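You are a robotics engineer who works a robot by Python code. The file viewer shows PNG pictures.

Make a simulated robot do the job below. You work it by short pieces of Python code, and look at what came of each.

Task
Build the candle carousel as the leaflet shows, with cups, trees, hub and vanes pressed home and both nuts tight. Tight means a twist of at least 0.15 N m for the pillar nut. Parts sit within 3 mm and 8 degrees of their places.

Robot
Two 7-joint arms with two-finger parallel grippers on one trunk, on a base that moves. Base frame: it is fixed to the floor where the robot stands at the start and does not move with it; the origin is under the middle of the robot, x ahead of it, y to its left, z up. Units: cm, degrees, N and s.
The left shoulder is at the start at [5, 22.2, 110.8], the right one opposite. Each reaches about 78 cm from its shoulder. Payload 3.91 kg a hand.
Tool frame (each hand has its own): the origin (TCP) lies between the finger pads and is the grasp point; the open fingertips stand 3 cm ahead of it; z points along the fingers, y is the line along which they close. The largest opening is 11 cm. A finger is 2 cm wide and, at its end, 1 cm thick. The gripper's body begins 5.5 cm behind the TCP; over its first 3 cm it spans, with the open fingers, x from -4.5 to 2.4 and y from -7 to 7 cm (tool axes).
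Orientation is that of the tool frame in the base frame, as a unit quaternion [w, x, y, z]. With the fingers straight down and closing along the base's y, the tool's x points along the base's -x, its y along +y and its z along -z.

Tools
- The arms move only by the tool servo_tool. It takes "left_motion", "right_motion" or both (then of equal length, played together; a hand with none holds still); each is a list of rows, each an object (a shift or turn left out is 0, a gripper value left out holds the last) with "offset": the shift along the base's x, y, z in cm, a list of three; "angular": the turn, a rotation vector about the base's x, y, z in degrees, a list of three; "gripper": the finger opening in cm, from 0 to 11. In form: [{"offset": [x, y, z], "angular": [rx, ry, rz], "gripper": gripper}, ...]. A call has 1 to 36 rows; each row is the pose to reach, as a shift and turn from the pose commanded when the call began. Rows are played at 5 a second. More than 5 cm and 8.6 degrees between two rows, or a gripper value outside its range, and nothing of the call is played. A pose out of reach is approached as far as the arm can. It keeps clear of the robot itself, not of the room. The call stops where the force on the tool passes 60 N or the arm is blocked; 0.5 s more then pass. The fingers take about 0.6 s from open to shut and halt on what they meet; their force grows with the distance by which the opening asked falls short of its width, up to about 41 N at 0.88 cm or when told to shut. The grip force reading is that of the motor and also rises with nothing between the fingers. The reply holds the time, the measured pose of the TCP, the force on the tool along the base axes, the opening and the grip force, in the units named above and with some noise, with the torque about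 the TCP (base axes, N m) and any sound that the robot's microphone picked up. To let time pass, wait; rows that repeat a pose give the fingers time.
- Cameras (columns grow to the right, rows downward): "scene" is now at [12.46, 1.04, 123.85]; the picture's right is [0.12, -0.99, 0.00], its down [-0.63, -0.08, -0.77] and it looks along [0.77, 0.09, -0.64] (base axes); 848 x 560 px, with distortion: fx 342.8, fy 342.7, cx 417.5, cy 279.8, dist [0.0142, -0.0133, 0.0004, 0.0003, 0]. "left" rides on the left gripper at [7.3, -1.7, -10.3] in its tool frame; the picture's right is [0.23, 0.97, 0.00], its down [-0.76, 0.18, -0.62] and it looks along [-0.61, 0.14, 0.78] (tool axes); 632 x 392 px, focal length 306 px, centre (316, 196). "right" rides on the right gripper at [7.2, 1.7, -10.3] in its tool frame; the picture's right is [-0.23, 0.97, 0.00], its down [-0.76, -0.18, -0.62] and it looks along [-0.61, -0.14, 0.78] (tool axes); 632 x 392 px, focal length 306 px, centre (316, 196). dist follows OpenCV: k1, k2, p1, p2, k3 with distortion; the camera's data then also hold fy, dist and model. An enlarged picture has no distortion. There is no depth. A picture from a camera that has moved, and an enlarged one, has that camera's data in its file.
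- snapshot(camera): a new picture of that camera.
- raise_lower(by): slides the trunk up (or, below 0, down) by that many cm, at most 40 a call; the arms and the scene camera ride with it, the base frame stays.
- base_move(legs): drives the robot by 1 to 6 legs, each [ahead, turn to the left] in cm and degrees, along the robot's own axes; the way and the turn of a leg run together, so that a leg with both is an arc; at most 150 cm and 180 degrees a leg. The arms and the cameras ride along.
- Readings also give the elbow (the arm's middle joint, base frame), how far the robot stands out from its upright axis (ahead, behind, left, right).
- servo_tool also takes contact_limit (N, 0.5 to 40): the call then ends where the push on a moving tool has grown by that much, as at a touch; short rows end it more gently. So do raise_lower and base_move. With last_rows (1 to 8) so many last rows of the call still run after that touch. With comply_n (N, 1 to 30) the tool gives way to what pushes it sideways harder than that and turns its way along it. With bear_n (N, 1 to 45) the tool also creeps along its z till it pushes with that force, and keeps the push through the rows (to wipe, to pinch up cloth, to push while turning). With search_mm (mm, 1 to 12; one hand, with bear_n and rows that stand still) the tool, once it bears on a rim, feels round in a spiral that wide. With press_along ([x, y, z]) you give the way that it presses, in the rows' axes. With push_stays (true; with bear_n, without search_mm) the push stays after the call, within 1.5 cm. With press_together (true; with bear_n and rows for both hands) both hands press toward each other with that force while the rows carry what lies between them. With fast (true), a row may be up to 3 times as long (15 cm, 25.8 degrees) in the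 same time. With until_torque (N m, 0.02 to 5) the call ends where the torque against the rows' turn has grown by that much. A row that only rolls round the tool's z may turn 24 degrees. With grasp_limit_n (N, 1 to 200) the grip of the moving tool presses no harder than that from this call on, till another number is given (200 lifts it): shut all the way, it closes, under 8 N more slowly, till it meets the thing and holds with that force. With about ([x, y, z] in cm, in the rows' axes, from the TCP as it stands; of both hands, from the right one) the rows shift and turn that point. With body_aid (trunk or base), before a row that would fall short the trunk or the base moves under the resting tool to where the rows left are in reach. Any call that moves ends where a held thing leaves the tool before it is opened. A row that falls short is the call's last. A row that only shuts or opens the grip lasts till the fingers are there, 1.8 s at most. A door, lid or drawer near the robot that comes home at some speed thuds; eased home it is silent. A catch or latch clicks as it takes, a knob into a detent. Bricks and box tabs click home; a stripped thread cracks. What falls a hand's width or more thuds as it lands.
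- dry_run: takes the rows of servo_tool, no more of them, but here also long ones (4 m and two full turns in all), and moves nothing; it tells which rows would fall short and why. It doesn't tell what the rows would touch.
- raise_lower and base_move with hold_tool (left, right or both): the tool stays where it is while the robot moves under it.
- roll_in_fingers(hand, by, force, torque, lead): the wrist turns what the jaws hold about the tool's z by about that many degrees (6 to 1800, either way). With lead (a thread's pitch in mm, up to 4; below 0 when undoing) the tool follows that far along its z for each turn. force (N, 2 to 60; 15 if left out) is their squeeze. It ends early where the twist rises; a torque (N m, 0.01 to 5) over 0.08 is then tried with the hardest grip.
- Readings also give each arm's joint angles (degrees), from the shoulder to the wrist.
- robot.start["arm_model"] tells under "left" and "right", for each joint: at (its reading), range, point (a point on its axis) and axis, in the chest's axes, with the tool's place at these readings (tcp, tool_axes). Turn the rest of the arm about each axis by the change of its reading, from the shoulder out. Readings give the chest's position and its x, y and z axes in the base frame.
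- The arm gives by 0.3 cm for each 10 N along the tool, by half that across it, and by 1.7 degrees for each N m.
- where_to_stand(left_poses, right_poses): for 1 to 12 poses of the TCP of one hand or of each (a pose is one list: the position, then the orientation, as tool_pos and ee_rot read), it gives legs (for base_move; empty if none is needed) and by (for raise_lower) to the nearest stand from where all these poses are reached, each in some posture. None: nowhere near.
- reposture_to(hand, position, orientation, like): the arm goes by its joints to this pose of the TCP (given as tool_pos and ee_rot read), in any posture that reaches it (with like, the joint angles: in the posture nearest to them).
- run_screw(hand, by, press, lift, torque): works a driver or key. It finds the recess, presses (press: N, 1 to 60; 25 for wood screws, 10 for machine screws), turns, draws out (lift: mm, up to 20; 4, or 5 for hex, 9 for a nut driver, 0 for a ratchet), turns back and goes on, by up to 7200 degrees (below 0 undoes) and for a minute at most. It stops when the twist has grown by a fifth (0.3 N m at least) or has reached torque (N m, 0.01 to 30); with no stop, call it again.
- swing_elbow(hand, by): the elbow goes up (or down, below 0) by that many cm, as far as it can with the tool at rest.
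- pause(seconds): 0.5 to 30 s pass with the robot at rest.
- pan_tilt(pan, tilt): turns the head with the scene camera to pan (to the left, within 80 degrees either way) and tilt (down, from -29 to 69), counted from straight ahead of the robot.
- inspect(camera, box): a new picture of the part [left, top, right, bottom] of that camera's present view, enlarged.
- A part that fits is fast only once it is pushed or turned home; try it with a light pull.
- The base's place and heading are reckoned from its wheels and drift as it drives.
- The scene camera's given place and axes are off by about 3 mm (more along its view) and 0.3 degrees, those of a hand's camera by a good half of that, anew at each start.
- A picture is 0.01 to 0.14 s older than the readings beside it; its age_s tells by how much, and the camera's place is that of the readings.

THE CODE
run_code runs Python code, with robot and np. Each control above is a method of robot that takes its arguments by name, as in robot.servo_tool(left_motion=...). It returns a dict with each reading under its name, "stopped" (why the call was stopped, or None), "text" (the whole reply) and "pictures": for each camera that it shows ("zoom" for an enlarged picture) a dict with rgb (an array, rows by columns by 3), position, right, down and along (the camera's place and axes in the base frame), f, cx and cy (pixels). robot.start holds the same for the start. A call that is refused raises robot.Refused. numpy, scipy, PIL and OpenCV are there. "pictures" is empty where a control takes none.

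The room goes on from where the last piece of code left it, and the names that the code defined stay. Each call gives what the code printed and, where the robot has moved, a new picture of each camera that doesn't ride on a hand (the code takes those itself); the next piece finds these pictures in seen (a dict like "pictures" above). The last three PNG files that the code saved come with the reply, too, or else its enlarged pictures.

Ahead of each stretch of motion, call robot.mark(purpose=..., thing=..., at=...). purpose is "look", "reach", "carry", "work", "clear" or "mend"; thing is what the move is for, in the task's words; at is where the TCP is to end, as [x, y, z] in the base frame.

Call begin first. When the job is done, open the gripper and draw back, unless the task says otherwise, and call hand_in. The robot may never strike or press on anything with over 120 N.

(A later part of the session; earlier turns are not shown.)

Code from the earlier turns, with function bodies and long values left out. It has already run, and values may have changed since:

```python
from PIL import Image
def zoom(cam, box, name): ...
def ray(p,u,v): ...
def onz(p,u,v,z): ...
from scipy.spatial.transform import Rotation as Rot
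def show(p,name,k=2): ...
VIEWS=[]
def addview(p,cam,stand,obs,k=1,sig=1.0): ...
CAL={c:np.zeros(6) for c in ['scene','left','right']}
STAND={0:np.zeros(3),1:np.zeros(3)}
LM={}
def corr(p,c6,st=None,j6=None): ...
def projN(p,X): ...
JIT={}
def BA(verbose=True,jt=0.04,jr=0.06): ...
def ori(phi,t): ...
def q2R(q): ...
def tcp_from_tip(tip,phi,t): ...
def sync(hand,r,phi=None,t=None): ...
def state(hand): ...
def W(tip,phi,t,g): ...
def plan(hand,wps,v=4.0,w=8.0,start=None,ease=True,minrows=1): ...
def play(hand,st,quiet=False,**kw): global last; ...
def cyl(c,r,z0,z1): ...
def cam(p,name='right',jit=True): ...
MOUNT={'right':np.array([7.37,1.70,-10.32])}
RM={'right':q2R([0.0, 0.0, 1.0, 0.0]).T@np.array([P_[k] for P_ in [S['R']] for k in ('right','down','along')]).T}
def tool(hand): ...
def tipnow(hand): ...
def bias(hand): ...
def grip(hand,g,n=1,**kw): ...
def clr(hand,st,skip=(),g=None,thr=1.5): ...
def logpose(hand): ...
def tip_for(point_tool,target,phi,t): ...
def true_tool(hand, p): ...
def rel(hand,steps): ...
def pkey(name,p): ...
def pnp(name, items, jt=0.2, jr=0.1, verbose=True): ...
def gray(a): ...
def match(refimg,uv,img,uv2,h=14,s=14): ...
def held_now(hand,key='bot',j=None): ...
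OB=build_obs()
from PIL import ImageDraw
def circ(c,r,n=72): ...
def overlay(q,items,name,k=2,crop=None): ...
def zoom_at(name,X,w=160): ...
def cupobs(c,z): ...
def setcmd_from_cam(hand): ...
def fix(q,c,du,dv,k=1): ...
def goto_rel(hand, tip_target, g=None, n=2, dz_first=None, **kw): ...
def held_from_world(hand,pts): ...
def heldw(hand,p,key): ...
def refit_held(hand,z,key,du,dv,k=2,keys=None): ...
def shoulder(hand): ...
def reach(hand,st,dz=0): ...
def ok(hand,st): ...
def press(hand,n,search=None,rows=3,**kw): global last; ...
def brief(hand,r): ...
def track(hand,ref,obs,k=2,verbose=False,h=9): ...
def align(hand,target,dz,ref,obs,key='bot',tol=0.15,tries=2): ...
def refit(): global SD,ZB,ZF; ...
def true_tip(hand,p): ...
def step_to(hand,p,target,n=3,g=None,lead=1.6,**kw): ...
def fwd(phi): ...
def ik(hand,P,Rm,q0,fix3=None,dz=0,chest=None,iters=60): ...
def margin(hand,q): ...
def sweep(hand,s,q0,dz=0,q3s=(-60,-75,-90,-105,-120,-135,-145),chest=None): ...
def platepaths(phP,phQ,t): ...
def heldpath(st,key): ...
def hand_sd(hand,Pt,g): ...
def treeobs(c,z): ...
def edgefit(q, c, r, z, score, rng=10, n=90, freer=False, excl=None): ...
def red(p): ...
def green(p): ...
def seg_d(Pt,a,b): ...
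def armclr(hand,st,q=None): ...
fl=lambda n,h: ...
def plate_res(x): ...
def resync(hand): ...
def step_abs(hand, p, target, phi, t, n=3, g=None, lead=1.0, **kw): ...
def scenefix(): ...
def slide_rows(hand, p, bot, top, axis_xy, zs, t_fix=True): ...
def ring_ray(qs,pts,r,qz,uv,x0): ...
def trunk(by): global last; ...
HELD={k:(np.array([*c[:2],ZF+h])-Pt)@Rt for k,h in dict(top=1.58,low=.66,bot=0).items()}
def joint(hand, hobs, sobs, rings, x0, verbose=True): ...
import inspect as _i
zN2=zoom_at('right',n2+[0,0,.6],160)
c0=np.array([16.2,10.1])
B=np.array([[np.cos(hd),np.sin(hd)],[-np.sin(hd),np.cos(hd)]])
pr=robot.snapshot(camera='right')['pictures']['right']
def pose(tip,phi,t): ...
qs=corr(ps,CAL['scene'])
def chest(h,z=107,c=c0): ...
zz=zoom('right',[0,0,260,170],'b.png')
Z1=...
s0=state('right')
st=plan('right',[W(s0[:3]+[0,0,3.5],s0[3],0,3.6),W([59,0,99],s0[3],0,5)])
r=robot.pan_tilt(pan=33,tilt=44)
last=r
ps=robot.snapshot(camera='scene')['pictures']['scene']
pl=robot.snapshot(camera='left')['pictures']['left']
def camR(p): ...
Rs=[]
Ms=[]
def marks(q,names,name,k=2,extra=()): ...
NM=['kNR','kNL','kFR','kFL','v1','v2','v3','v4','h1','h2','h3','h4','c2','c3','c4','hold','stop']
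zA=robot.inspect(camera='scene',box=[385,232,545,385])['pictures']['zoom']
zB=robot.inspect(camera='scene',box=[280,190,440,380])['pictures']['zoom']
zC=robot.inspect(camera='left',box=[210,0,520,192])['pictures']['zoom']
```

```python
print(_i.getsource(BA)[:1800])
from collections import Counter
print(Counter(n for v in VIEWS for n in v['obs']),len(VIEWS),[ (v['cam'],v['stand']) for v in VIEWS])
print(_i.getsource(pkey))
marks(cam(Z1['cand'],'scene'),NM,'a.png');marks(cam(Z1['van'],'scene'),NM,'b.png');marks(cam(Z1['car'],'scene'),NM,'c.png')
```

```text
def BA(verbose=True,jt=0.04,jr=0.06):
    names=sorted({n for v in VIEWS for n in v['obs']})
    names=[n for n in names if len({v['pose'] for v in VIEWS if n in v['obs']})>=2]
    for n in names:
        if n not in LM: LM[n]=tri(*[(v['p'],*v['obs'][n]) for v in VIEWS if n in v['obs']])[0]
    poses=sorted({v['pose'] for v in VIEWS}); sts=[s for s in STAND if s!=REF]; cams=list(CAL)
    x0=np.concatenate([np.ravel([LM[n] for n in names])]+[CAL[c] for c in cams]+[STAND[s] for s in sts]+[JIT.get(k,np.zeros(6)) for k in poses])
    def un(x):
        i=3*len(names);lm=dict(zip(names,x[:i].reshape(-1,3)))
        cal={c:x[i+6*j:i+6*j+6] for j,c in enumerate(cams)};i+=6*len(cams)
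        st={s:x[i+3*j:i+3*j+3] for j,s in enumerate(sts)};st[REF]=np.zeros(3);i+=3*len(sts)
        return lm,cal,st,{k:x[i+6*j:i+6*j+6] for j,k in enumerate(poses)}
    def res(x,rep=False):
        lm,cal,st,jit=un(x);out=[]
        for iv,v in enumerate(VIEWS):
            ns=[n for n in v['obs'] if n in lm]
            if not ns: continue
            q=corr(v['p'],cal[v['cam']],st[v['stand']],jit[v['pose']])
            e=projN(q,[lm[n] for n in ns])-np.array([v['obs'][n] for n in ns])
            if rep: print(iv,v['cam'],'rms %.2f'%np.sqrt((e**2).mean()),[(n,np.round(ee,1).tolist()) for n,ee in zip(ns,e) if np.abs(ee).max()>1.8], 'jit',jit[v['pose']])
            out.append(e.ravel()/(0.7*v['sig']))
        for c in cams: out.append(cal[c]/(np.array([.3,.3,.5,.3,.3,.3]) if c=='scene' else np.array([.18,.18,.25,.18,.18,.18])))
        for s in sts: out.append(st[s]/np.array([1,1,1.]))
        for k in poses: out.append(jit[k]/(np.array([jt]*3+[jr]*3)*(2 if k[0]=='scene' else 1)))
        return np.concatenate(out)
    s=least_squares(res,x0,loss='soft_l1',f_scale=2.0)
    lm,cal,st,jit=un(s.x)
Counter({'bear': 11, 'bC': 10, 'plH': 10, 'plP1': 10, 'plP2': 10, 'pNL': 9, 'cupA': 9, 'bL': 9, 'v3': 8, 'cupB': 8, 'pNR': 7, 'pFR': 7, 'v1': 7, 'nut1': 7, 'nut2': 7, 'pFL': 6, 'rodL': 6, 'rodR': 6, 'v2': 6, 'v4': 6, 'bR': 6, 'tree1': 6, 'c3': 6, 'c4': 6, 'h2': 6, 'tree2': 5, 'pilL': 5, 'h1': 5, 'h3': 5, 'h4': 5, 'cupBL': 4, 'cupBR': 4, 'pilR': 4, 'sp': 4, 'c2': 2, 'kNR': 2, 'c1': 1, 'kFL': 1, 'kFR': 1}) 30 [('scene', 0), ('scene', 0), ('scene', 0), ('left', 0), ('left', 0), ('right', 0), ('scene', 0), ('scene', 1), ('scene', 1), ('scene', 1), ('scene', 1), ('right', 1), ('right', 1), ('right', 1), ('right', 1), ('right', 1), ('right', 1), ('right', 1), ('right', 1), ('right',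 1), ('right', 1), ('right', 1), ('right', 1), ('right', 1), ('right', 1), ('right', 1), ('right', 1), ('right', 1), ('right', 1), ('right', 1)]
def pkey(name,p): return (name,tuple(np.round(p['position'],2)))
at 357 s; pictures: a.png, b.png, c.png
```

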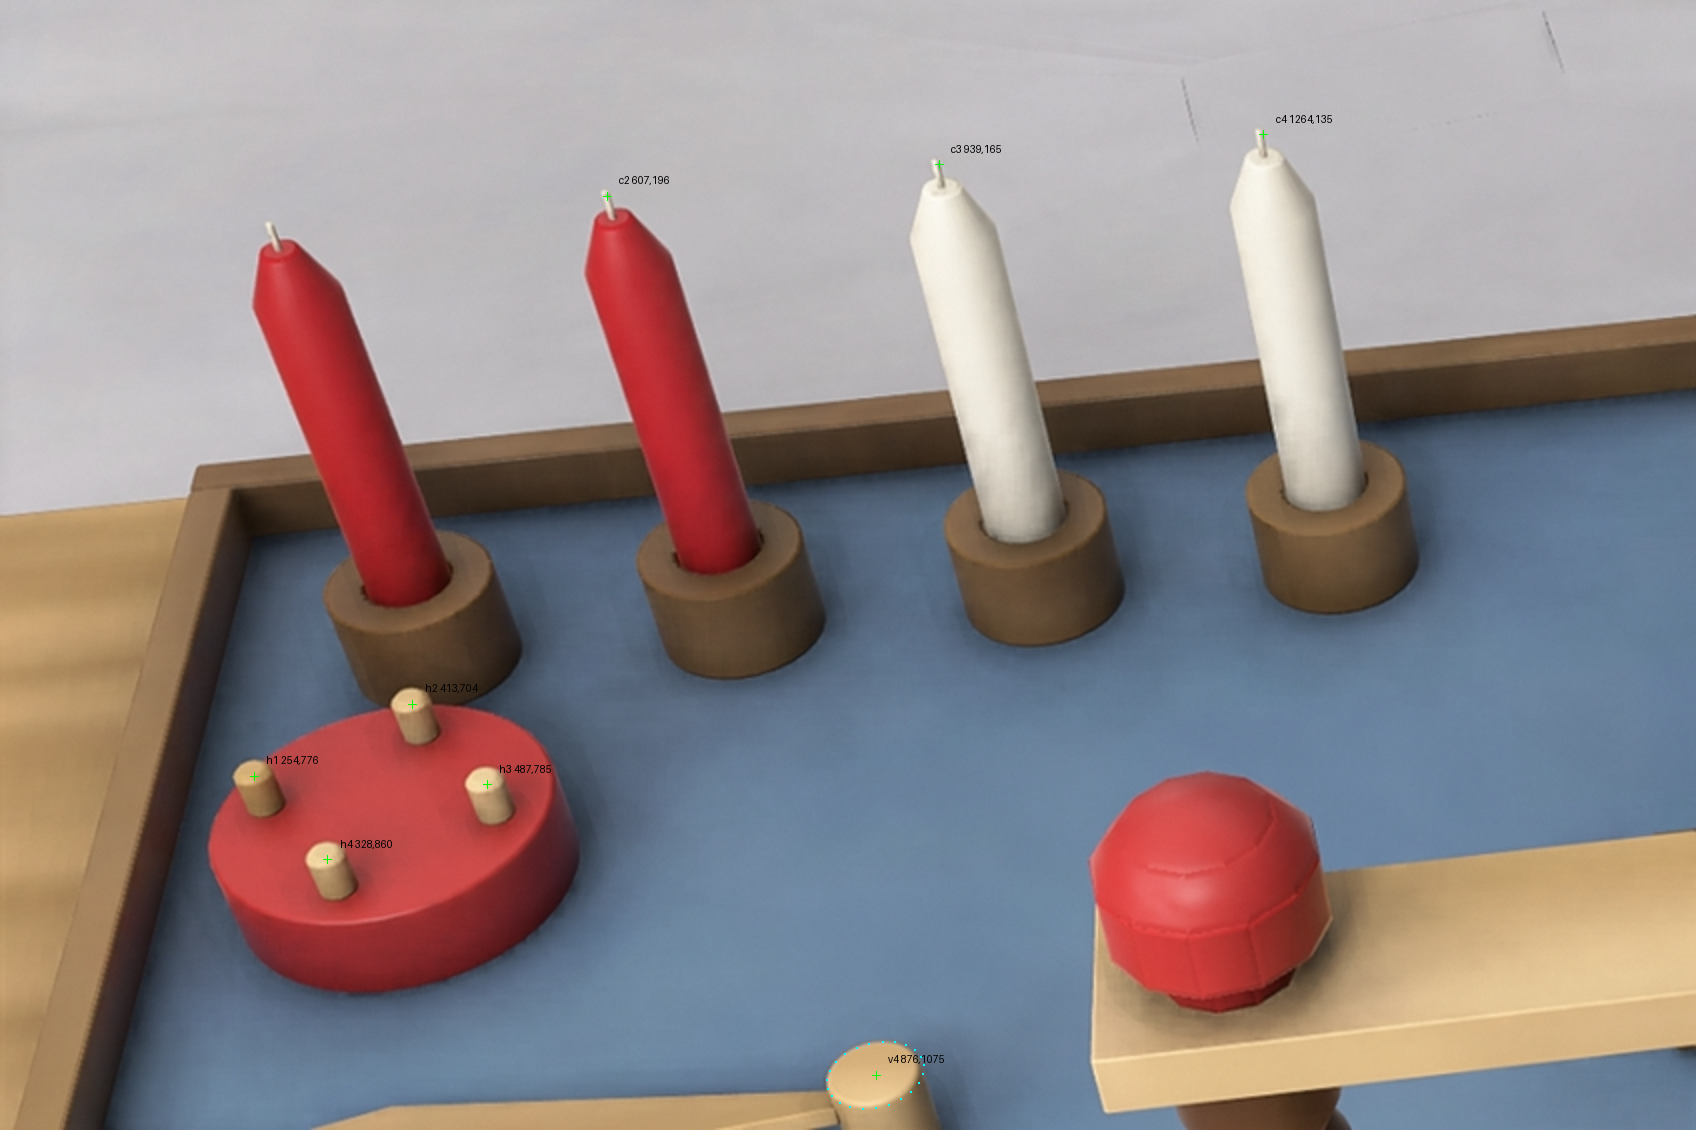

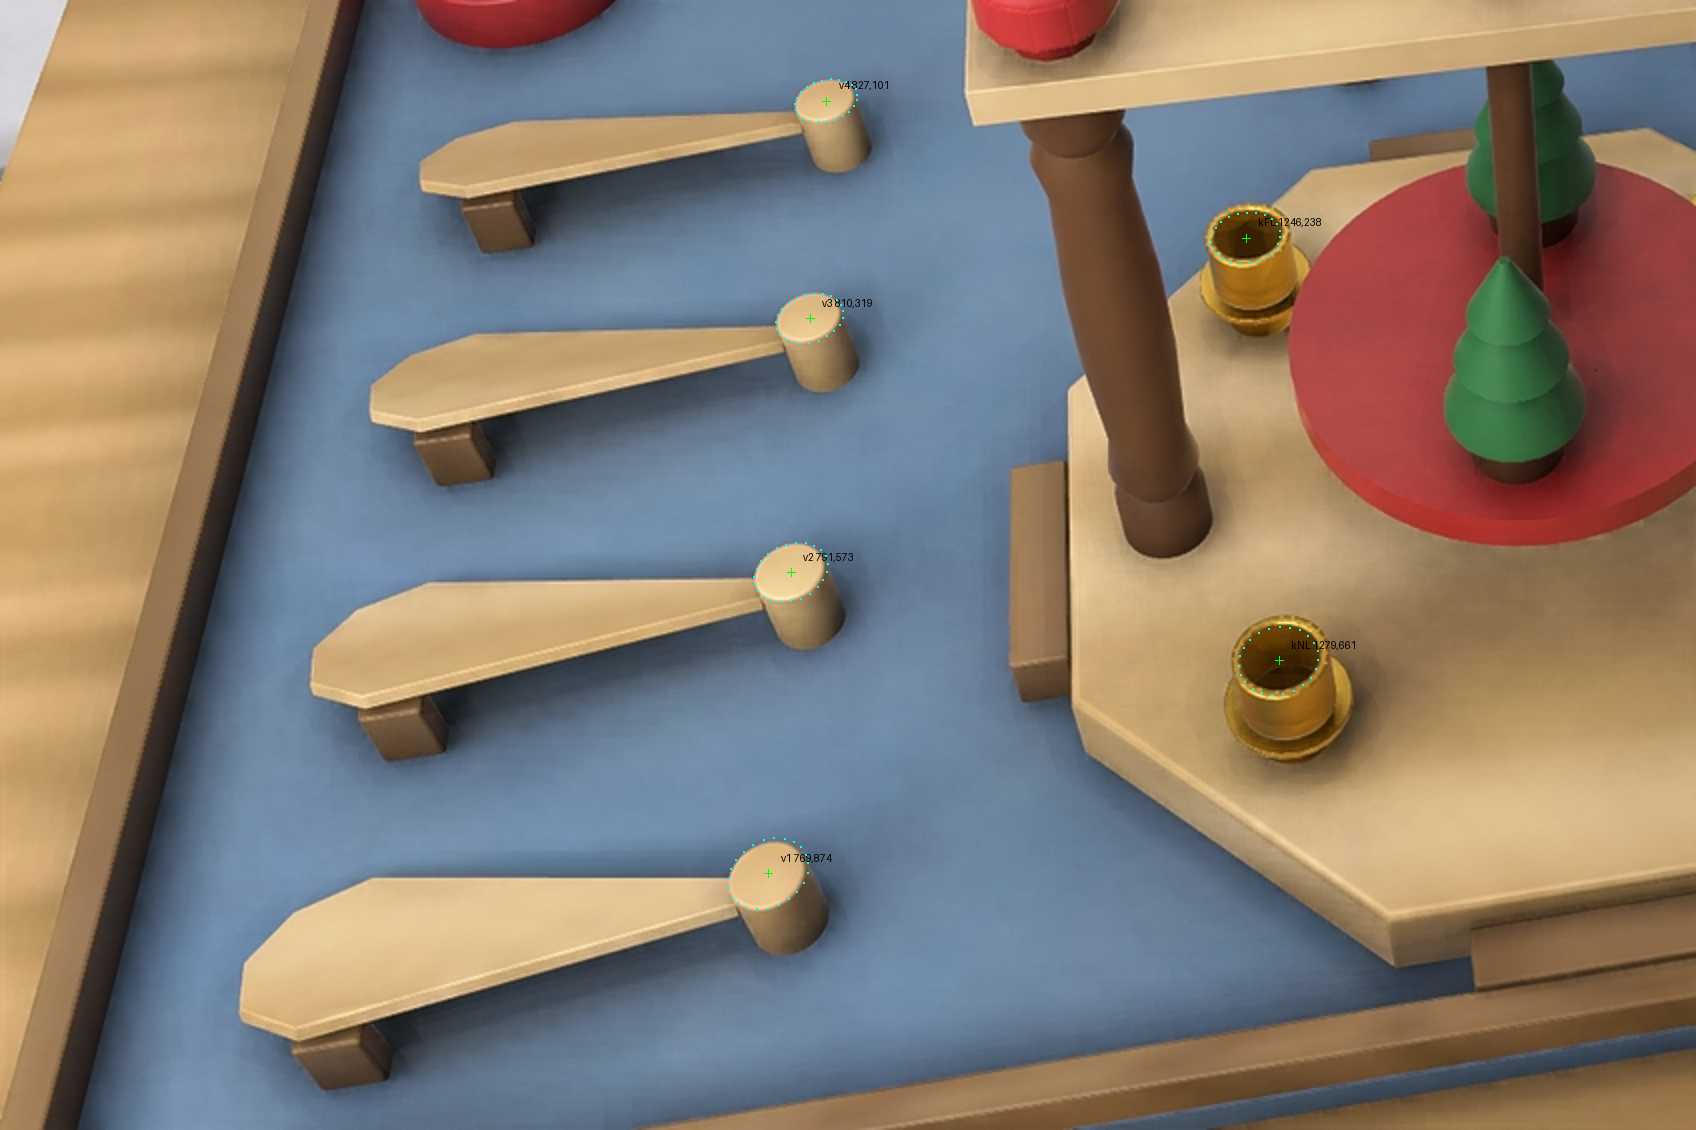

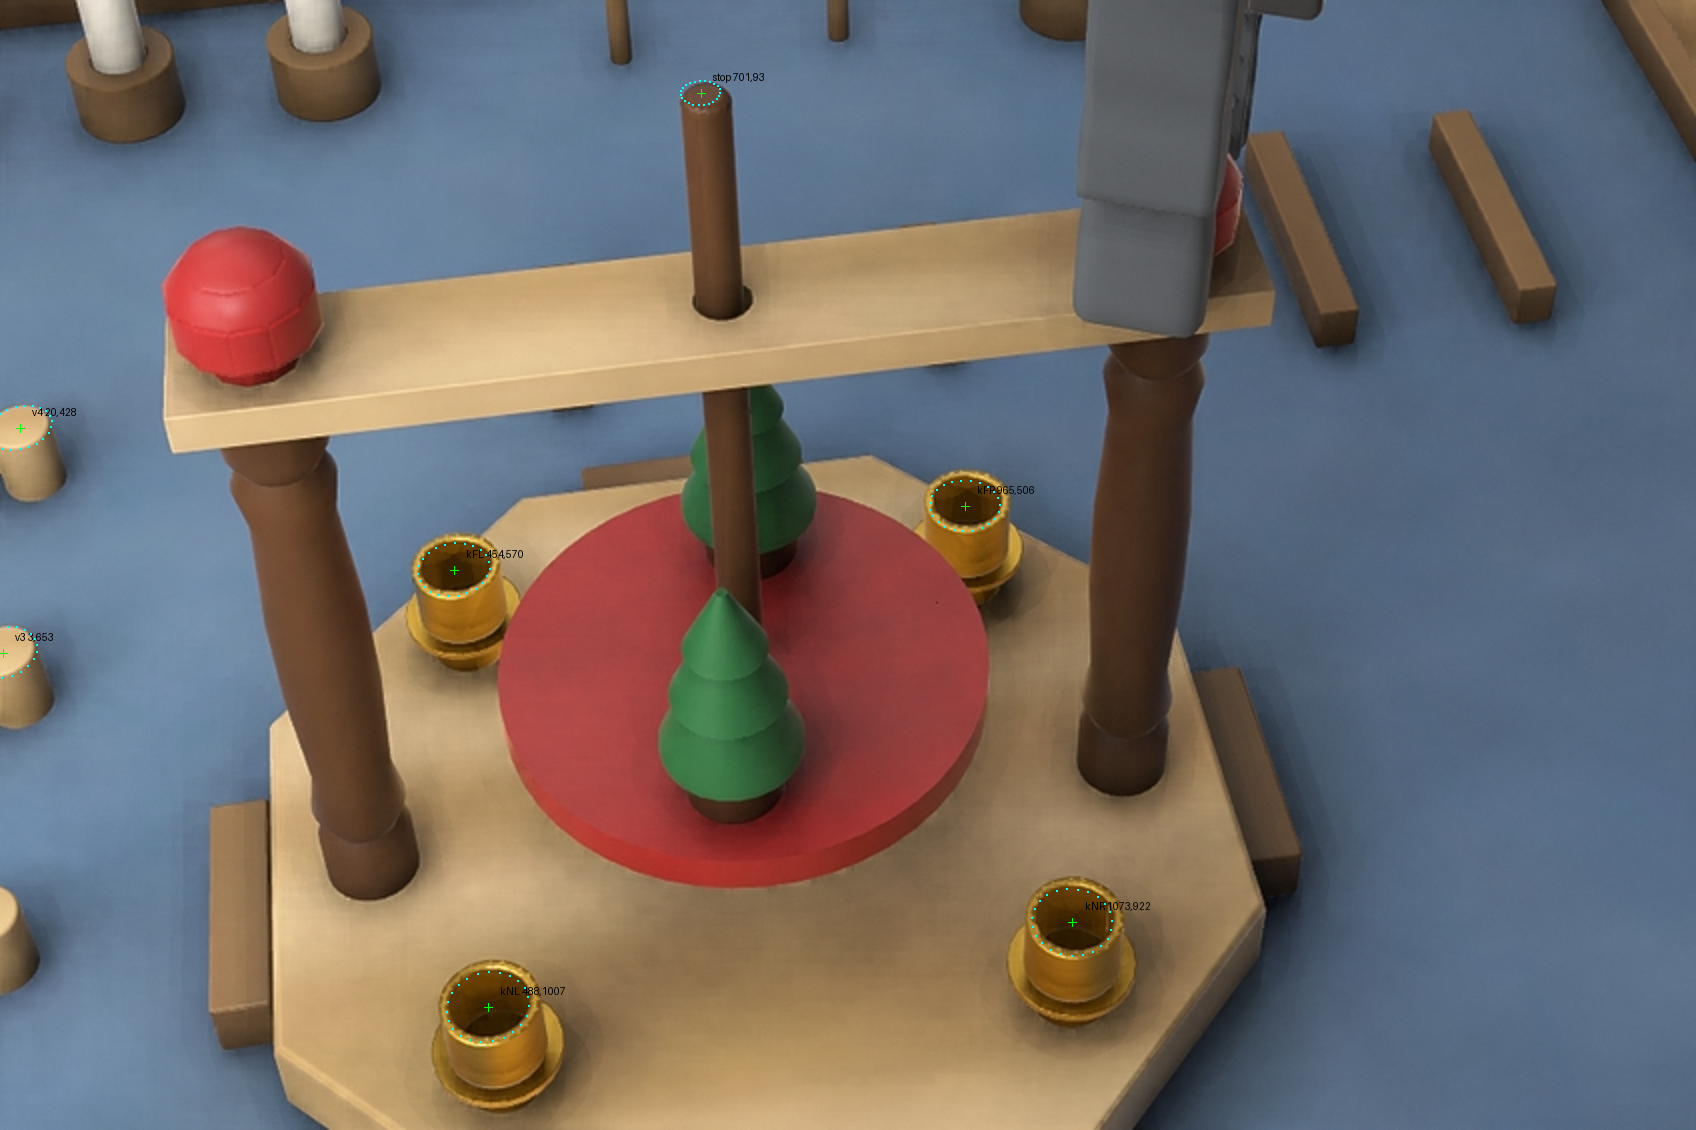

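```python
addview(Z1['car'],'scene',1,dict(kFL=(457,566),kFR=(967,501),kNL=(490,1003),kNR=(1075,918),stop=(706,95),v4=(20,428),bnL=(165,419),bnR=(1275,291),tN=(722,589),oFL=(522,499),oFR=(873,456)),2)
addview(Z1['van'],'scene',1,dict(kFL=(1248,235),kNL=(1281,657),v1=(767,876),v2=(790,573),v3=(809,319),v4=(825,101),bnL=(966,94),tN=(1505,257),oFL=(1310,171),oFR=(1648,128),oNL=(1393,913)),2)
addview(Z1['cand'],'scene',1,dict(c1=(270,225),c2=(606,193),c3=(935,162),c4=(1260,131),h1=(253,775),h2=(412,701),h3=(484,781),h4=(326,857),v4=(873,1075),bnL=(1091,1059)),2,1.3)
STAND[2]=np.zeros(3)
addview(zA,'scene',2,dict(kFL=(526,467),kFR=(1000,505),kNL=(472,859),kNR=(1018,909.5),v4=(185,272),v3=(131,461.5),v2=(66,683),stop=(817,86),bnL=(290,286),bnR=(1322,366),tN=(747,535),oFL=(598,421),oFR=(922,446),oNL=(520,1120)),2)
addview(zB,'scene',2,dict(c1=(757,37),c2=(903,45),c3=(1051,54),c4=(1201,62),h1=(701,281),h2=(775,261),h3=(798,302),h4=(723,324),v4=(938,469),v3=(894,622),v2=(842,799),v1=(780,1011),kFL=(1213,627),kNL=(1169,942),kFR=(1594,657),kNR=(1609,983),stop=(1446,319),bnL=(1023,479),tN=(1391,681)),2)
addview(zC,'left',2,dict(kNR=(111,217),kNL=(500,115),v2=(867,215),v3=(872,435),v4=(876,614),h4=(1126,712),h1=(1160,750),stop=(314,653),tN=(326,356),bnL=(743,396)),2)
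LM0={k:v.copy() for k,v in LM.items()};CAL0={k:v.copy() for k,v in CAL.items()}
REF=2
SD=BA(True,jt=0.12,jr=0.08)
for k in ['kNR','pNR','kNL','pNL','kFR','pFR','kFL','pFL','bear','stop','c1','c2','c3','c4','h1','h2','h3','h4','v1','v2','v3','v4','bnL','bnR','tN','oFL','oFR','oNL','rodL','rodR']: print(k,LM[k],SD[k],(LM[k]-LM0[k]) if k in LM0 else '')
```

```text
0 scene rms 0.39 [] jit [-0.06 -0.1  -0.02  0.02 -0.03  0.1 ]
1 scene rms 0.61 [] jit [-0.06 -0.1  -0.02  0.02 -0.03  0.1 ]
2 scene rms 0.57 [] jit [-0.06 -0.1  -0.02  0.02 -0.03  0.1 ]
3 left rms 0.44 [] jit [-0.02 -0.03  0.03  0.03  0.   -0.02]
4 left rms 0.41 [] jit [-0.02 -0.03  0.03  0.03  0.   -0.02]
5 right rms 0.40 [] jit [ 0.05  0.07  0.07  0.06 -0.05 -0.03]
6 scene rms 0.27 [] jit [-0.04 -0.04 -0.04 -0.04  0.    0.06]
7 scene rms 0.49 [] jit [-0.11  0.06 -0.03 -0.01 -0.01 -0.09]
8 scene rms 0.32 [] jit [-0.11  0.06 -0.03 -0.01 -0.01 -0.09]
9 scene rms 0.20 [] jit [-0.11  0.06 -0.03 -0.01 -0.01 -0.09]
10 scene rms 0.35 [] jit [-0.11  0.06 -0.03 -0.01 -0.01 -0.09]
11 right rms 0.36 [] jit [ 0.   -0.03  0.04 -0.01  0.03  0.07]
12 right rms 0.35 [] jit [ 0.   -0.03  0.04 -0.01  0.03  0.07]
13 right rms 0.39 [] jit [ 0.   -0.03  0.04 -0.01  0.03  0.07]
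14 right rms 0.27 [] jit [-0.09 -0.04  0.06 -0.03 -0.   -0.04]
15 right rms 0.26 [] jit [-0.09 -0.04  0.06 -0.03 -0.   -0.04]
16 right rms 0.51 [] jit [-0.01 -0.11 -0.08 -0.02 -0.   -0.05]
17 right rms 0.55 [] jit [-0.01 -0.11 -0.08 -0.02 -0.   -0.05]
18 right rms 0.31 [] jit [-0.02 -0.02  0.02  0.06  0.02 -0.06]
19 right rms 0.35 [] jit [-0.02 -0.02  0.02  0.06  0.02 -0.06]
20 right rms 0.14 [] jit [-0.04 -0.    0.11  0.    0.01 -0.02]
21 right rms 0.10 [] jit [-0.    0.02  0.15 -0.02 -0.01  0.01]
22 right rms 0.17 [] jit [ 0.02  0.09 -0.08  0.   -0.    0.01]
23 right rms 0.24 [] jit [ 0.07 -0.03 -0.12 -0.03  0.    0.04]
24 right rms 0.23 [] jit [-0.07  0.14 -0.18  0.07  0.03  0.07]
25 right rms 0.32 [] jit [ 0.12 -0.03 -0.    0.05 -0.04 -0.01]
26 right rms 0.27 [] jit [-0.   -0.01  0.02 -0.    0.01 -0.03]
27 right rms 0.35 [] jit [ 0.06 -0.03 -0.   -0.08 -0.02 -0.06]
28 right rms 0.35 [] jit [-0.08 -0.01 -0.05  0.01  0.01  0.04]
29 right rms 0.38 [] jit [ 0.04  0.08  0.07 -0.05 -0.01  0.06]
30 scene rms 0.30 [] jit [ 0.1  -0.04  0.    0.03  0.08  0.01]
31 scene rms 0.32 [] jit [ 0.1  -0.04  0.    0.03  0.08  0.01]
32 scene rms 0.48 [] jit [ 0.1  -0.04  0.    0.03  0.08  0.01]
33 scene rms 0.22 [] jit [-0.08  0.04 -0.03  0.03  0.04 -0.02]
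34 scene rms 0.25 [] jit [-0.08  0.04 -0.03  0.03  0.04 -0.02]
35 left rms 0.48 [] jit [ 0.02 -0.01 -0.06 -0.02 -0.02  0.01]
{'scene': array([ 0.08,  0.38, -0.22, -0.27, -0.11,  0.01]), 'left': array([-0.08, -0.04,  0.08, -0.18, -0.01,  0.11]), 'right': array([-0.19, -0.04,  0.12, -0.08,  0.14, -0.17])} {0: array([0.06, 0.22, 0.21]), 1: array([-0.12,  0.05,  0.45]), 2: array([0., 0., 0.])}
cal sd [[0.13 0.14 0.16 0.1  0.09 0.1 ]
 [0.13 0.13 0.15 0.13 0.11 0.11]
 [0.05 0.07 0.1  0.06 0.06 0.07]]
kNR [56.43  5.96 77.41] [0.17 0.16 0.12] [-0.09  0.34  0.13]
pNR [56.42  6.   75.44] [0.17 0.16 0.12] [-0.1   0.38  0.02]
kNL [55.54 16.53 77.27] [0.17 0.16 0.15] [-0.06  0.34 -0.01]
pNL [55.41 16.57 75.46] [0.17 0.16 0.12] [-0.18  0.37  0.02]
kFR [67.03  6.98 77.34] [0.17 0.16 0.13] [-0.06  0.43  0.06]
pFR [66.98  7.01 75.47] [0.17 0.16 0.11] [-0.11  0.46  0.02]
kFL [65.98 17.51 77.39] [0.17 0.16 0.13] [-0.2   0.38  0.12]
pFL [65.99 17.58 75.44] [0.17 0.17 0.12] [-0.19  0.46  0.02]
bear [61.21 11.8  77.01] [0.17 0.16 0.11] [-0.14  0.42  0.02]
stop [61.2  11.71 92.94] [0.18 0.16 0.15] [-0.15  0.32  0.01]
c1 [85.74 37.56 82.22] [0.78 0.39 0.52] 
c2 [86.84 32.65 81.85] [0.19 0.19 0.12] [-0.31  0.61  0.03]
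c3 [87.34 27.45 81.84] [0.18 0.19 0.12] [-0.27  0.63  0.01]
c4 [87.83 22.26 81.85] [0.18 0.19 0.12] [-0.23  0.63  0.02]
h1 [80.8  38.92 75.14] [0.19 0.19 0.12] [-0.36  0.57  0.02]
h2 [82.42 36.76 75.18] [0.19 0.19 0.12] [-0.34  0.57  0.04]
h3 [80.31 35.13 75.14] [0.18 0.18 0.12] [-0.32  0.57  0.04]
h4 [78.66 37.26 75.14] [0.19 0.18 0.12] [-0.34  0.55  0.04]
v1 [53.3  26.12 74.62] [0.17 0.16 0.12] [-0.26  0.37  0.01]
v2 [60.08 26.78 74.57] [0.17 0.17 0.12] [-0.25  0.41  0.02]
v3 [66.86 27.44 74.54] [0.17 0.17 0.12] [-0.27  0.46  0.02]
v4 [73.61 28.07 74.6 ] [0.18 0.17 0.12] [-0.28  0.52  0.01]
bnL [59.13 20.49 88.67] [0.17 0.16 0.15] 
bnR [60.69  2.61 88.69] [1.26 0.34 1.16] 
tN [58.47 11.95 84.65] [0.17 0.16 0.15] 
oFL [70.4  16.58 74.64] [1.89 0.3  1.96] 
oFR [70.75  8.74 75.04] [2.01 0.19 2.06] 
oNL [49.58 14.37 78.48] [0.83 0.21 1.52] 
rodL [60.52 19.28 89.56] [0.17 0.16 0.11] [-0.2   0.41  0.02]
rodR [61.9   4.29 89.58] [0.17 0.16 0.11] [-0.09  0.42  0.03]
at 357 s; pictures: none, as the robot has not moved
```

```python
def mv(X):
    Z=Rot.from_rotvec([0,0,np.radians(STAND[1][2])]).as_matrix();c=np.array([16.,10,0]);return (np.array(X)-c)@Z.T+c+[STAND[1][0],STAND[1][1],0]
for k in OB: OB[k]=mv(OB[k])
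for k in ('hold','pegF','t2r'): LM[k]=mv(LM[k])
for k in ('NR','NL','FR','FL'): LM['k'+k]=np.array([*((2*LM['p'+k]+LM['k'+k])/3)[:2],77.37])
def at_z(n,z):
    P=[]
    for v in VIEWS[30:]:
        if n in v['obs']: P.append(onz(corr(v['p'],CAL[v['cam']],STAND[v['stand']],JIT[v['pose']]),*v['obs'][n],z))
    return np.mean(P,0)
LM['c1']=at_z('c1',81.85);LM['bnR']=at_z('bnR',88.68)
for n in ('oFL','oFR','oNL'): LM[n]=at_z(n,74.79)
print({n:LM[n] for n in ('c1','bnR','oFL','oFR','oNL','kNR','kNL','kFR','kFL')},[at_z(n,81.85) for n in ('c2','c3','c4')])
for n in ('c1','c2','c3','c4'): OB[n]=cyl(LM[n],0.7,72.8,81.6);OB[n+'hold']=cyl(LM[n],1.4,72.8,74.8)
sync('left',last,phi=0);print(state('left'))
ZG=78.1;TT=10
def candle_tip(c,ph,t,z=ZG): # tip such that the axis passes 1.1 cm behind the tips
    zt=ori(ph,t)[:,2];return np.array([c[0],c[1],z+1.1*abs(zt[2])])+1.1*zt
tg=candle_tip(LM['c4'],0,TT);hov=tg+[-1.5,0,5.0]
st=plan('left',[W([70,17.5,97],-12,4,7),W([81,20.8,89.5],-3,9,4),W(hov,0,TT,3.6)])
print(np.round(st,1),clr('left',st),reach('left',st));armclr('left',st);ok('left',list(st)+[W(tg,0,TT,3.6)] if False else np.vstack([st,W(tg,0,TT,3.6)]))
robot.mark(purpose='reach',thing='white candle',at=tcp_from_tip(tg,0,TT).tolist())
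play('left',st)
pC=logpose('left');marks(cam(pC,'left'),NM+['c1'],'a.png')
zC4=zoom_at('left',LM['c4']-[0,0,4],260)
cc=LM['c4'];overlay(cam(zC4,'left'),[(np.array([*cc[:2],74.8]),1.4,'yellow'),(np.array([*cc[:2],74.8]),0.7,'cyan'),(np.array([*cc[:2],80.2]),0.7,'lime'),(cc,0.05,'red')],'b.png')
```

```text
{'c1': array([86.33, 37.81, 81.85]), 'bnR': array([60.7 ,  2.61, 88.68]), 'oFL': array([70.25, 16.56, 74.79]), 'oFR': array([71.  ,  8.73, 74.79]), 'oNL': array([51.57, 14.71, 74.79]), 'kNR': array([56.42,  5.98, 77.37]), 'kNL': array([55.45, 16.56, 77.37]), 'kFR': array([67.  ,  7.  , 77.37]), 'kFL': array([65.99, 17.56, 77.37])} [array([86.84, 32.64, 81.85]), array([87.31, 27.47, 81.85]), array([87.83, 22.28, 81.85])]
[ 56.33  14.75  99.82 -26.12   0.    11.  ]
[[ 58.5  15.1  99.7 -23.7   0.5  10.4]
 [ 62.1  15.8  99.2 -19.9   1.5   9.3]
 [ 65.6  16.5  98.4 -16.2   2.5   8.3]
 [ 69.   17.3  97.3 -12.9   3.7   7.3]
 [ 72.4  18.1  96.   -9.9   5.    6.3]
 [ 75.4  19.1  94.1  -7.2   6.5   5.3]
 [ 78.2  20.   91.9  -5.    8.    4.5]
 [ 80.9  20.8  89.6  -3.1   9.    4. ]
 [ 83.4  21.5  87.   -1.5   9.6   3.8]
 [ 85.7  22.1  84.3  -0.4   9.9   3.6]
 [ 86.5  22.3  83.1   0.   10.    3.6]] {} [35.6 37.8 40.  42.2 44.2 45.9 47.5 49.4 51.4 53.4 54.3]
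arm clear 16.6 end q [  95.   39. -106.   53.   95.  -74.   40.] elbow [ 58.  36. 109.]
t 359.8 | pos [85.93, 22.21, 86.09] F [-0.3, -1.0, -0.6] T [0.04, 0.0, 0.04] open 3.6 gf 0.0 q [93.7, 39.1, -104.2, 52.7, 92.9, -74.9, 39.8] cz 107.11
  cmd-meas [ 0.07  0.02 -0.04] [-0.3  -0.02  0.28]
vs cmd: read [-0.07 -0.02  0.04] cam [0.15 0.06 0.05] fk [-0.    0.02 -0.09] rot cam [ 0.22  0.01 -0.18]
at 360 s; pictures: scene, a.png, b.png
```

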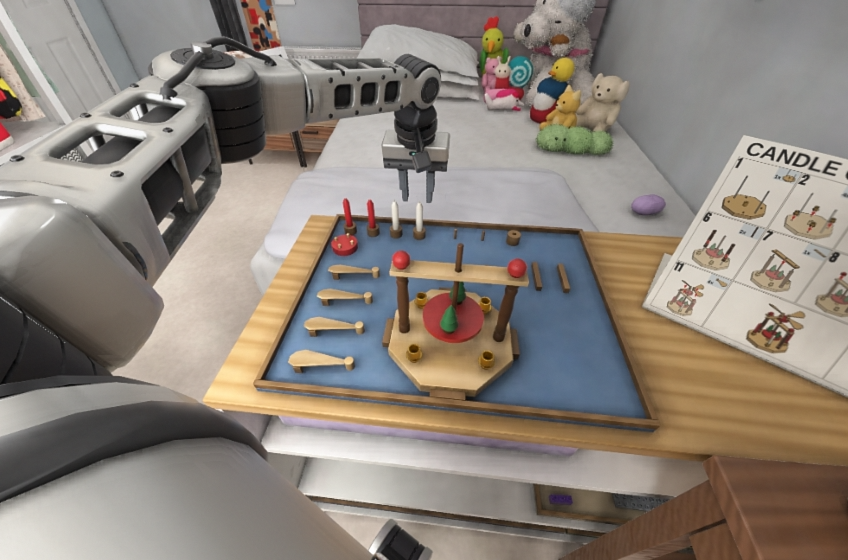

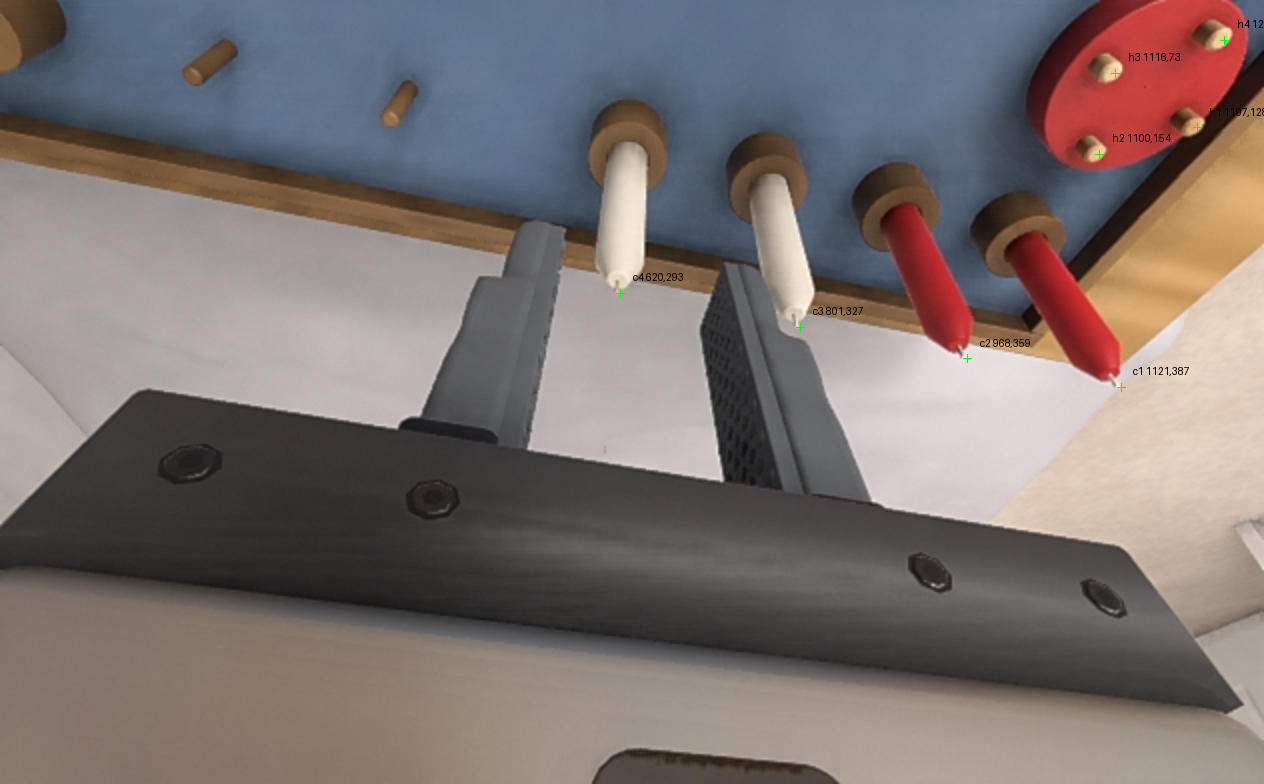

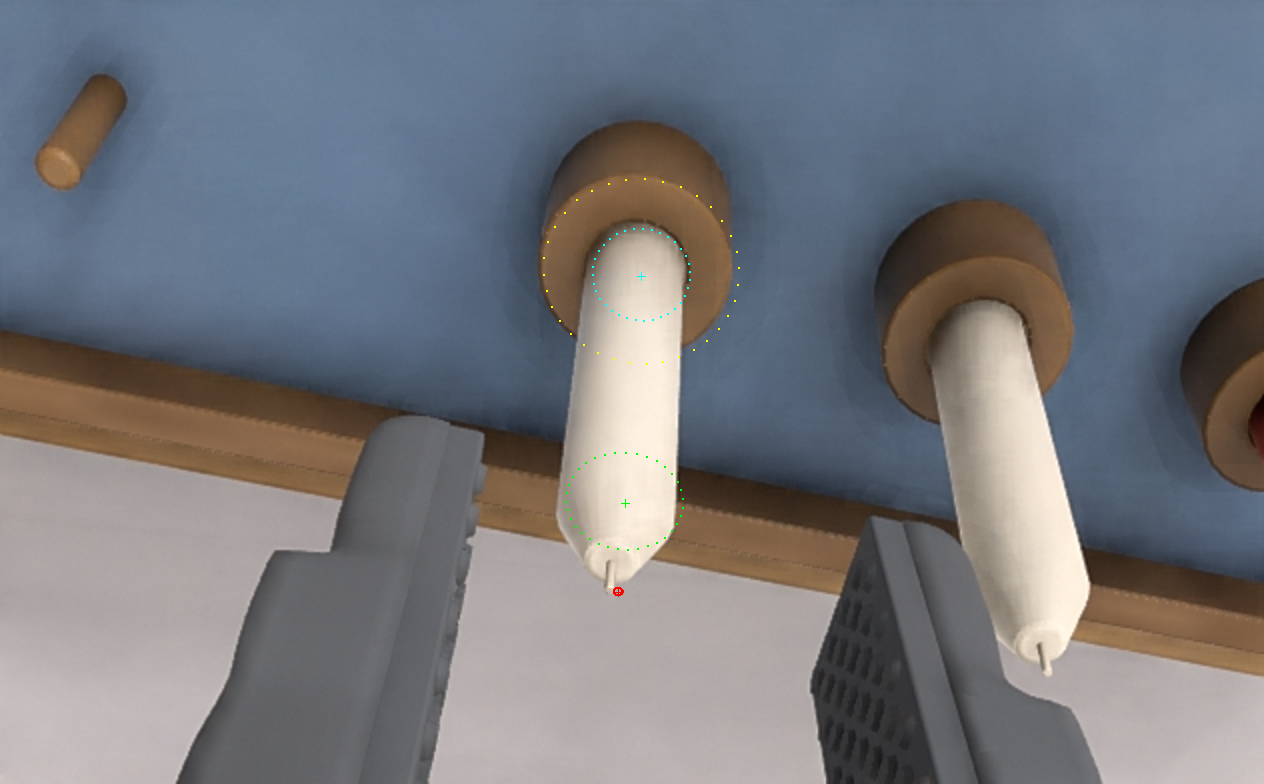

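```python
addview(pC,'left',2,dict(c4=(617,291),c3=(797,325),c2=(963,357),c1=(1116,386),h3=(1108,68),h2=(1094,151),h4=(1216,35),h1=(1191,124)),2)
addview(zC4,'left',2,dict(c4=(609,590),c3=(1047,671)),2)
keep={k:LM[k].copy() for k in ('kNR','kNL','kFR','kFL','bnR','oFL','oFR','oNL')}
SD=BA(False,jt=0.12,jr=0.08);sh=LM['bear']-np.array([61.21,11.8,77.01]);print('shift',sh,CAL['left'],JIT[pkey('left',pC)])
for k in ('NR','NL','FR','FL'): LM['k'+k]=np.array([*((2*LM['p'+k]+LM['k'+k])/3)[:2],77.37+sh[2]])
LM['bnR']=at_z('bnR',88.68)
for n in ('oFL','oFR','oNL'): LM[n]=at_z(n,74.79)
print({n:LM[n] for n in ('c1','c2','c3','c4')})
def intool(hand,p,u,v,zt):
    q=cam(p,hand);Pt,Rt=true_tool(hand,p);o,d=ray(q,u,v);o=(o-Pt)@Rt;d=d@Rt;return o+d*(zt-o[2])/d[2]
print(intool('left',zC4,484/2,433/2,3),intool('left',zC4,872/2,517/2,3),intool('left',zC4,811/2,686/2,3))
print('right for comparison',intool('right',zN2,252/2,561/2,3),intool('right',zN2,1002/2,402/2,3))
print(true_tip('left',zC4)[0],state('left'))
```

```text
shift [ 0.05 -0.04 -0.02] [-0.08  0.    0.1  -0.16  0.02  0.23] [-0.02  0.05  0.03  0.1   0.03 -0.07]
{'c1': array([86.42, 37.82, 81.8 ]), 'c2': array([86.89, 32.62, 81.85]), 'c3': array([87.39, 27.43, 81.84]), 'c4': array([87.88, 22.23, 81.85])}
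[ 1.24 -1.92  3.  ] [1.23 1.9  3.  ] [-0.77  1.89  3.  ]
right for comparison [ 1.1  -2.25  3.  ] [1.11 2.3  3.  ]
[86.65 22.41 83.18] [86.52 22.27 83.1   0.   10.    3.6 ]
at 360 s; pictures: none, as the robot has not moved
```

```python
tg=candle_tip(LM['c4'],0,TT)+[0.12,0,0]
step_abs('left',zC4,tg,0,TT,n=3,g=3.0,lead=1.2,contact_limit=5)
if not last['stopped']:
    grip('left',0,grasp_limit_n=15)
    pG=logpose('left')
    zG=zoom_at('left',LM['c4']-[0,0,4],260)
    cc=LM['c4'];overlay(cam(zG,'left'),[(np.array([*cc[:2],74.8]),1.4,'yellow'),(np.array([*cc[:2],74.8]),0.7,'cyan'),(np.array([*cc[:2],80.2]),0.7,'lime'),(cc,0.05,'red')],'b.png')
```

```text
t 362.3 | pos [87.5, 21.99, 80.99] F [-0.4, 0.7, 0.8] T [-0.01, 0.0, -0.02] open 3.0 gf 0.2 q [86.6, 33.7, -102.5, 41.5, 93.0, -70.3, 34.7] cz 107.11
  cmd-meas [ 0.04  0.1  -0.01] [-0.3  -0.02  0.28]
t 364.2 | pos [87.52, 22.02, 80.98] F [-0.4, -0.1, 0.1] T [0.01, -0.01, -0.02] open 1.32 gf 12.0 q [87.3, 34.0, -103.7, 41.8, 94.2, -70.0, 35.1] cz 106.86
  cmd-meas [ 0.02  0.07 -0.  ] [ 0.09 -0.   -0.14]
vs cmd: read [-0.02 -0.07  0.  ] cam [-0.02  0.08  0.25] fk [-0.12  0.03 -0.06] rot cam [-0.09 -0.04  0.27]
at 364 s; pictures: scene, b.png
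```

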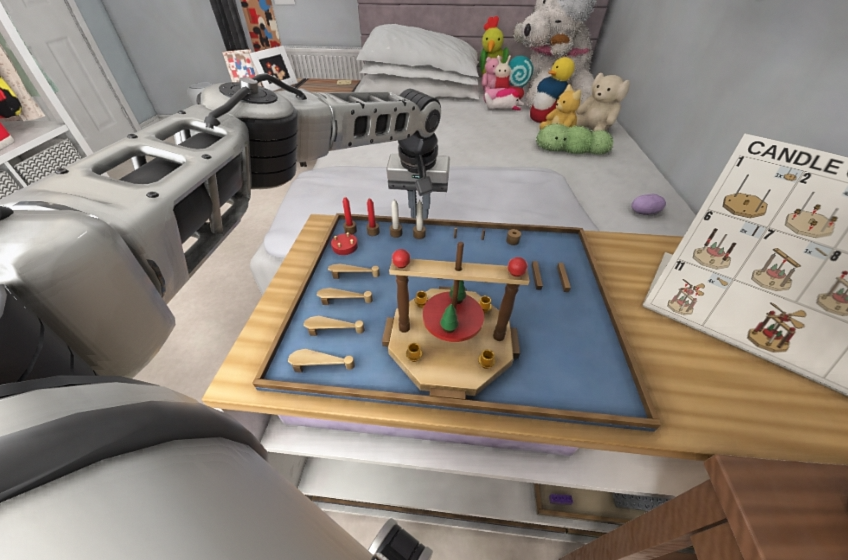

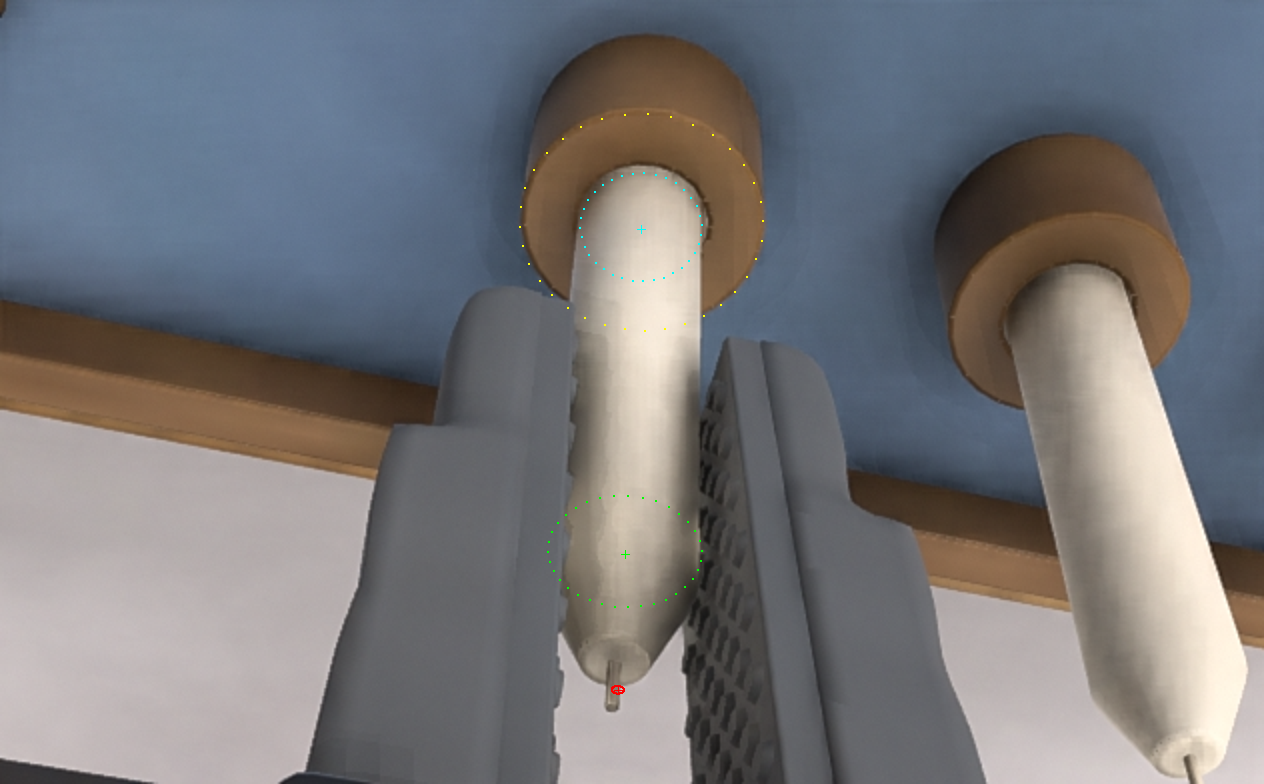

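```python
marks(cam(pG,'left'),NM+['c1'],'a.png')
Image.new('RGB',(8,8)).save('x.png')
```

```text
at 364 s; pictures: a.png, x.png
```

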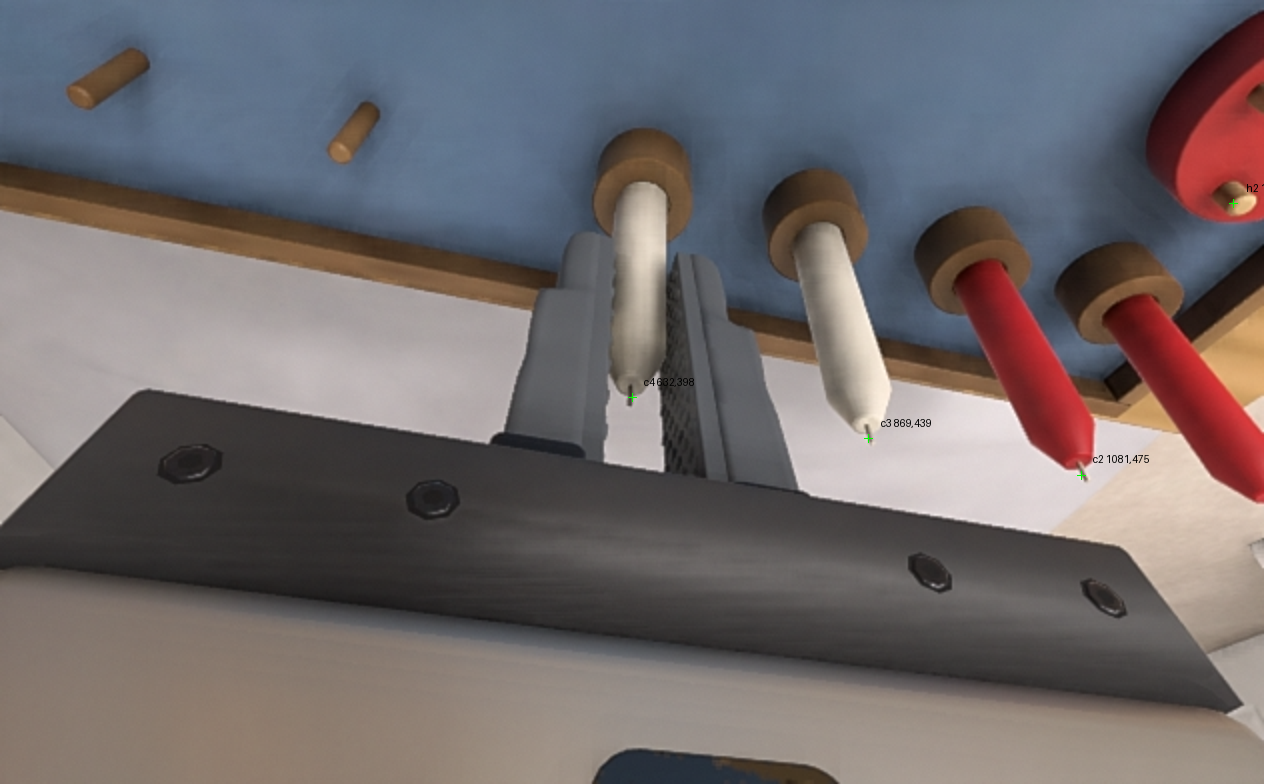

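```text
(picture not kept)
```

```python
LM['pin1']=onz(cam(pC,'left'),194/2,76/2,75.3);LM['pin2']=onz(cam(pC,'left'),391/2,118/2,75.3);print(LM['pin1'],LM['pilR'],LM['pin2'],LM['pilL'])
for i in '1234': LM['g'+i]=np.array([*LM['c'+i][:2],74.8])
pnp('left',[(pG,dict(c3=(871,442),c2=(1086,479),h2=(1241,202),pin1=(80,98),pin2=(340,153)),2),(zG,dict(g4=(642,224)),2)])
q=cam(zG,'left');Pt,Rt=true_tool('left',zG)
wk=onz(q,612/2,707/2,81.85);print('wick',wk-LM['c4'],'tip',Pt+3*Rt[:,2])
def set_candle(Pt,Rt,foot,wk,zb=73.0):
    ax=(wk-foot)/np.linalg.norm(wk-foot);bot=foot+ax*(zb-foot[2])/ax[2]
    HELD.clear();HELD.update(bot=(bot-Pt)@Rt,wick=(wk-Pt)@Rt,top=(wk-1.65*ax-Pt)@Rt);print({k:np.round(v,2) for k,v in HELD.items()},'lean deg',np.degrees(ax[:2]))
set_candle(Pt,Rt,LM['g4']+[0.0,-0.02,0],wk)
OB.pop('c4')
def cand_pts(st):
    return [np.array([tcp_from_tip(s[:3],s[3],s[4])+ori(s[3],s[4])@(HELD['bot']+(HELD['top']-HELD['bot'])*f) for f in np.linspace(0,1,12)]) for s in st]
def cand_clr(st,skip=(),thr=1.5):
    dense=[st[0]]+[a+(b-a)*k for a,b in zip(st[:-1],st[1:]) for k in (.25,.5,.75,1)];res={}
    for i,P in enumerate(cand_pts(dense)):
        for n,pts in OB.items():
            if n in skip: continue
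            d=np.linalg.norm(P[:,None]-pts[None],axis=-1).min()-0.7
            if d<res.get(n,(thr,))[0]: res[n]=(round(float(d),2),i/4)
    return res
cup=LM['kNR'];s0=state('left')
tipT=tip_for(HELD['bot'],cup+[0,0,1.5],0,TT)
st=plan('left',[W(s0[:3]+[0,0,2.6],0,TT,0),W([84,20.8,87],0,TT,0),W([72,14.5,96],0,TT,0),W([62,7.5,97.3],0,TT,0),W([56.3,6,93.5],0,TT,0),W(tipT+[-0.2,0,4],0,TT,0),W(tipT,0,TT,0)])
print(np.round(st,1));print(clr('left',st,g=1.4),cand_clr(st),reach('left',st));armclr('left',st);ok('left',st)
```

```text
[89.11  8.51 75.3 ] [89.18  8.39 85.89] [88.54 14.46 75.3 ] [88.62 14.37 85.87]
pnp left [ 0.08  0.04 -0.2   0.12 -0.1  -0.08] rms px 0.87 n 6 max 2.06
wick [ 0.12 -0.    0.  ] tip [88.16 22.25 78.09]
{'bot': array([ 1.2 , -0.02,  7.96]), 'wick': array([-0.51, -0.01, -0.72]), 'top': array([-0.19, -0.01,  0.9 ])} lean deg [0.99 0.15]
[[88.1 22.1 80.3  0.  10.   0. ]
 [86.8 21.8 83.7  0.  10.   0. ]
 [84.5 21.  86.5  0.  10.   0. ]
 [82.  20.  89.2  0.  10.   0. ]
 [79.5 18.7 91.6  0.  10.   0. ]
 [76.7 17.3 93.7  0.  10.   0. ]
 [73.8 15.6 95.4  0.  10.   0. ]
 [70.7 13.7 96.3  0.  10.   0. ]
 [67.8 11.4 96.8  0.  10.   0. ]
 [64.9  9.1 97.2  0.  10.   0. ]
 [61.6  7.3 97.3  0.  10.   0. ]
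 [58.2  6.4 95.9  0.  10.   0. ]
 [56.3  6.  92.9  0.  10.   0. ]
 [56.5  6.  89.2  0.  10.   0. ]
 [56.7  6.  85.4  0.  10.   0. ]
 [56.8  6.  83.9  0.  10.   0. ]]
{} {'c4hold': (-0.28, 0.0), 'nutR': (1.48, 10.25), 'cupBR': (0.72, 15.0)} [56.  54.6 52.4 50.3 48.3 46.4 44.5 42.5 41.  39.8 38.1 35.8 34.  33.5
 33.4 33.5]
arm clear 10.5 end q [ 104.   33. -108.  118.   86.  -79.  111.] elbow [ 58.  33. 112.]
at 364 s; pictures: scene
```

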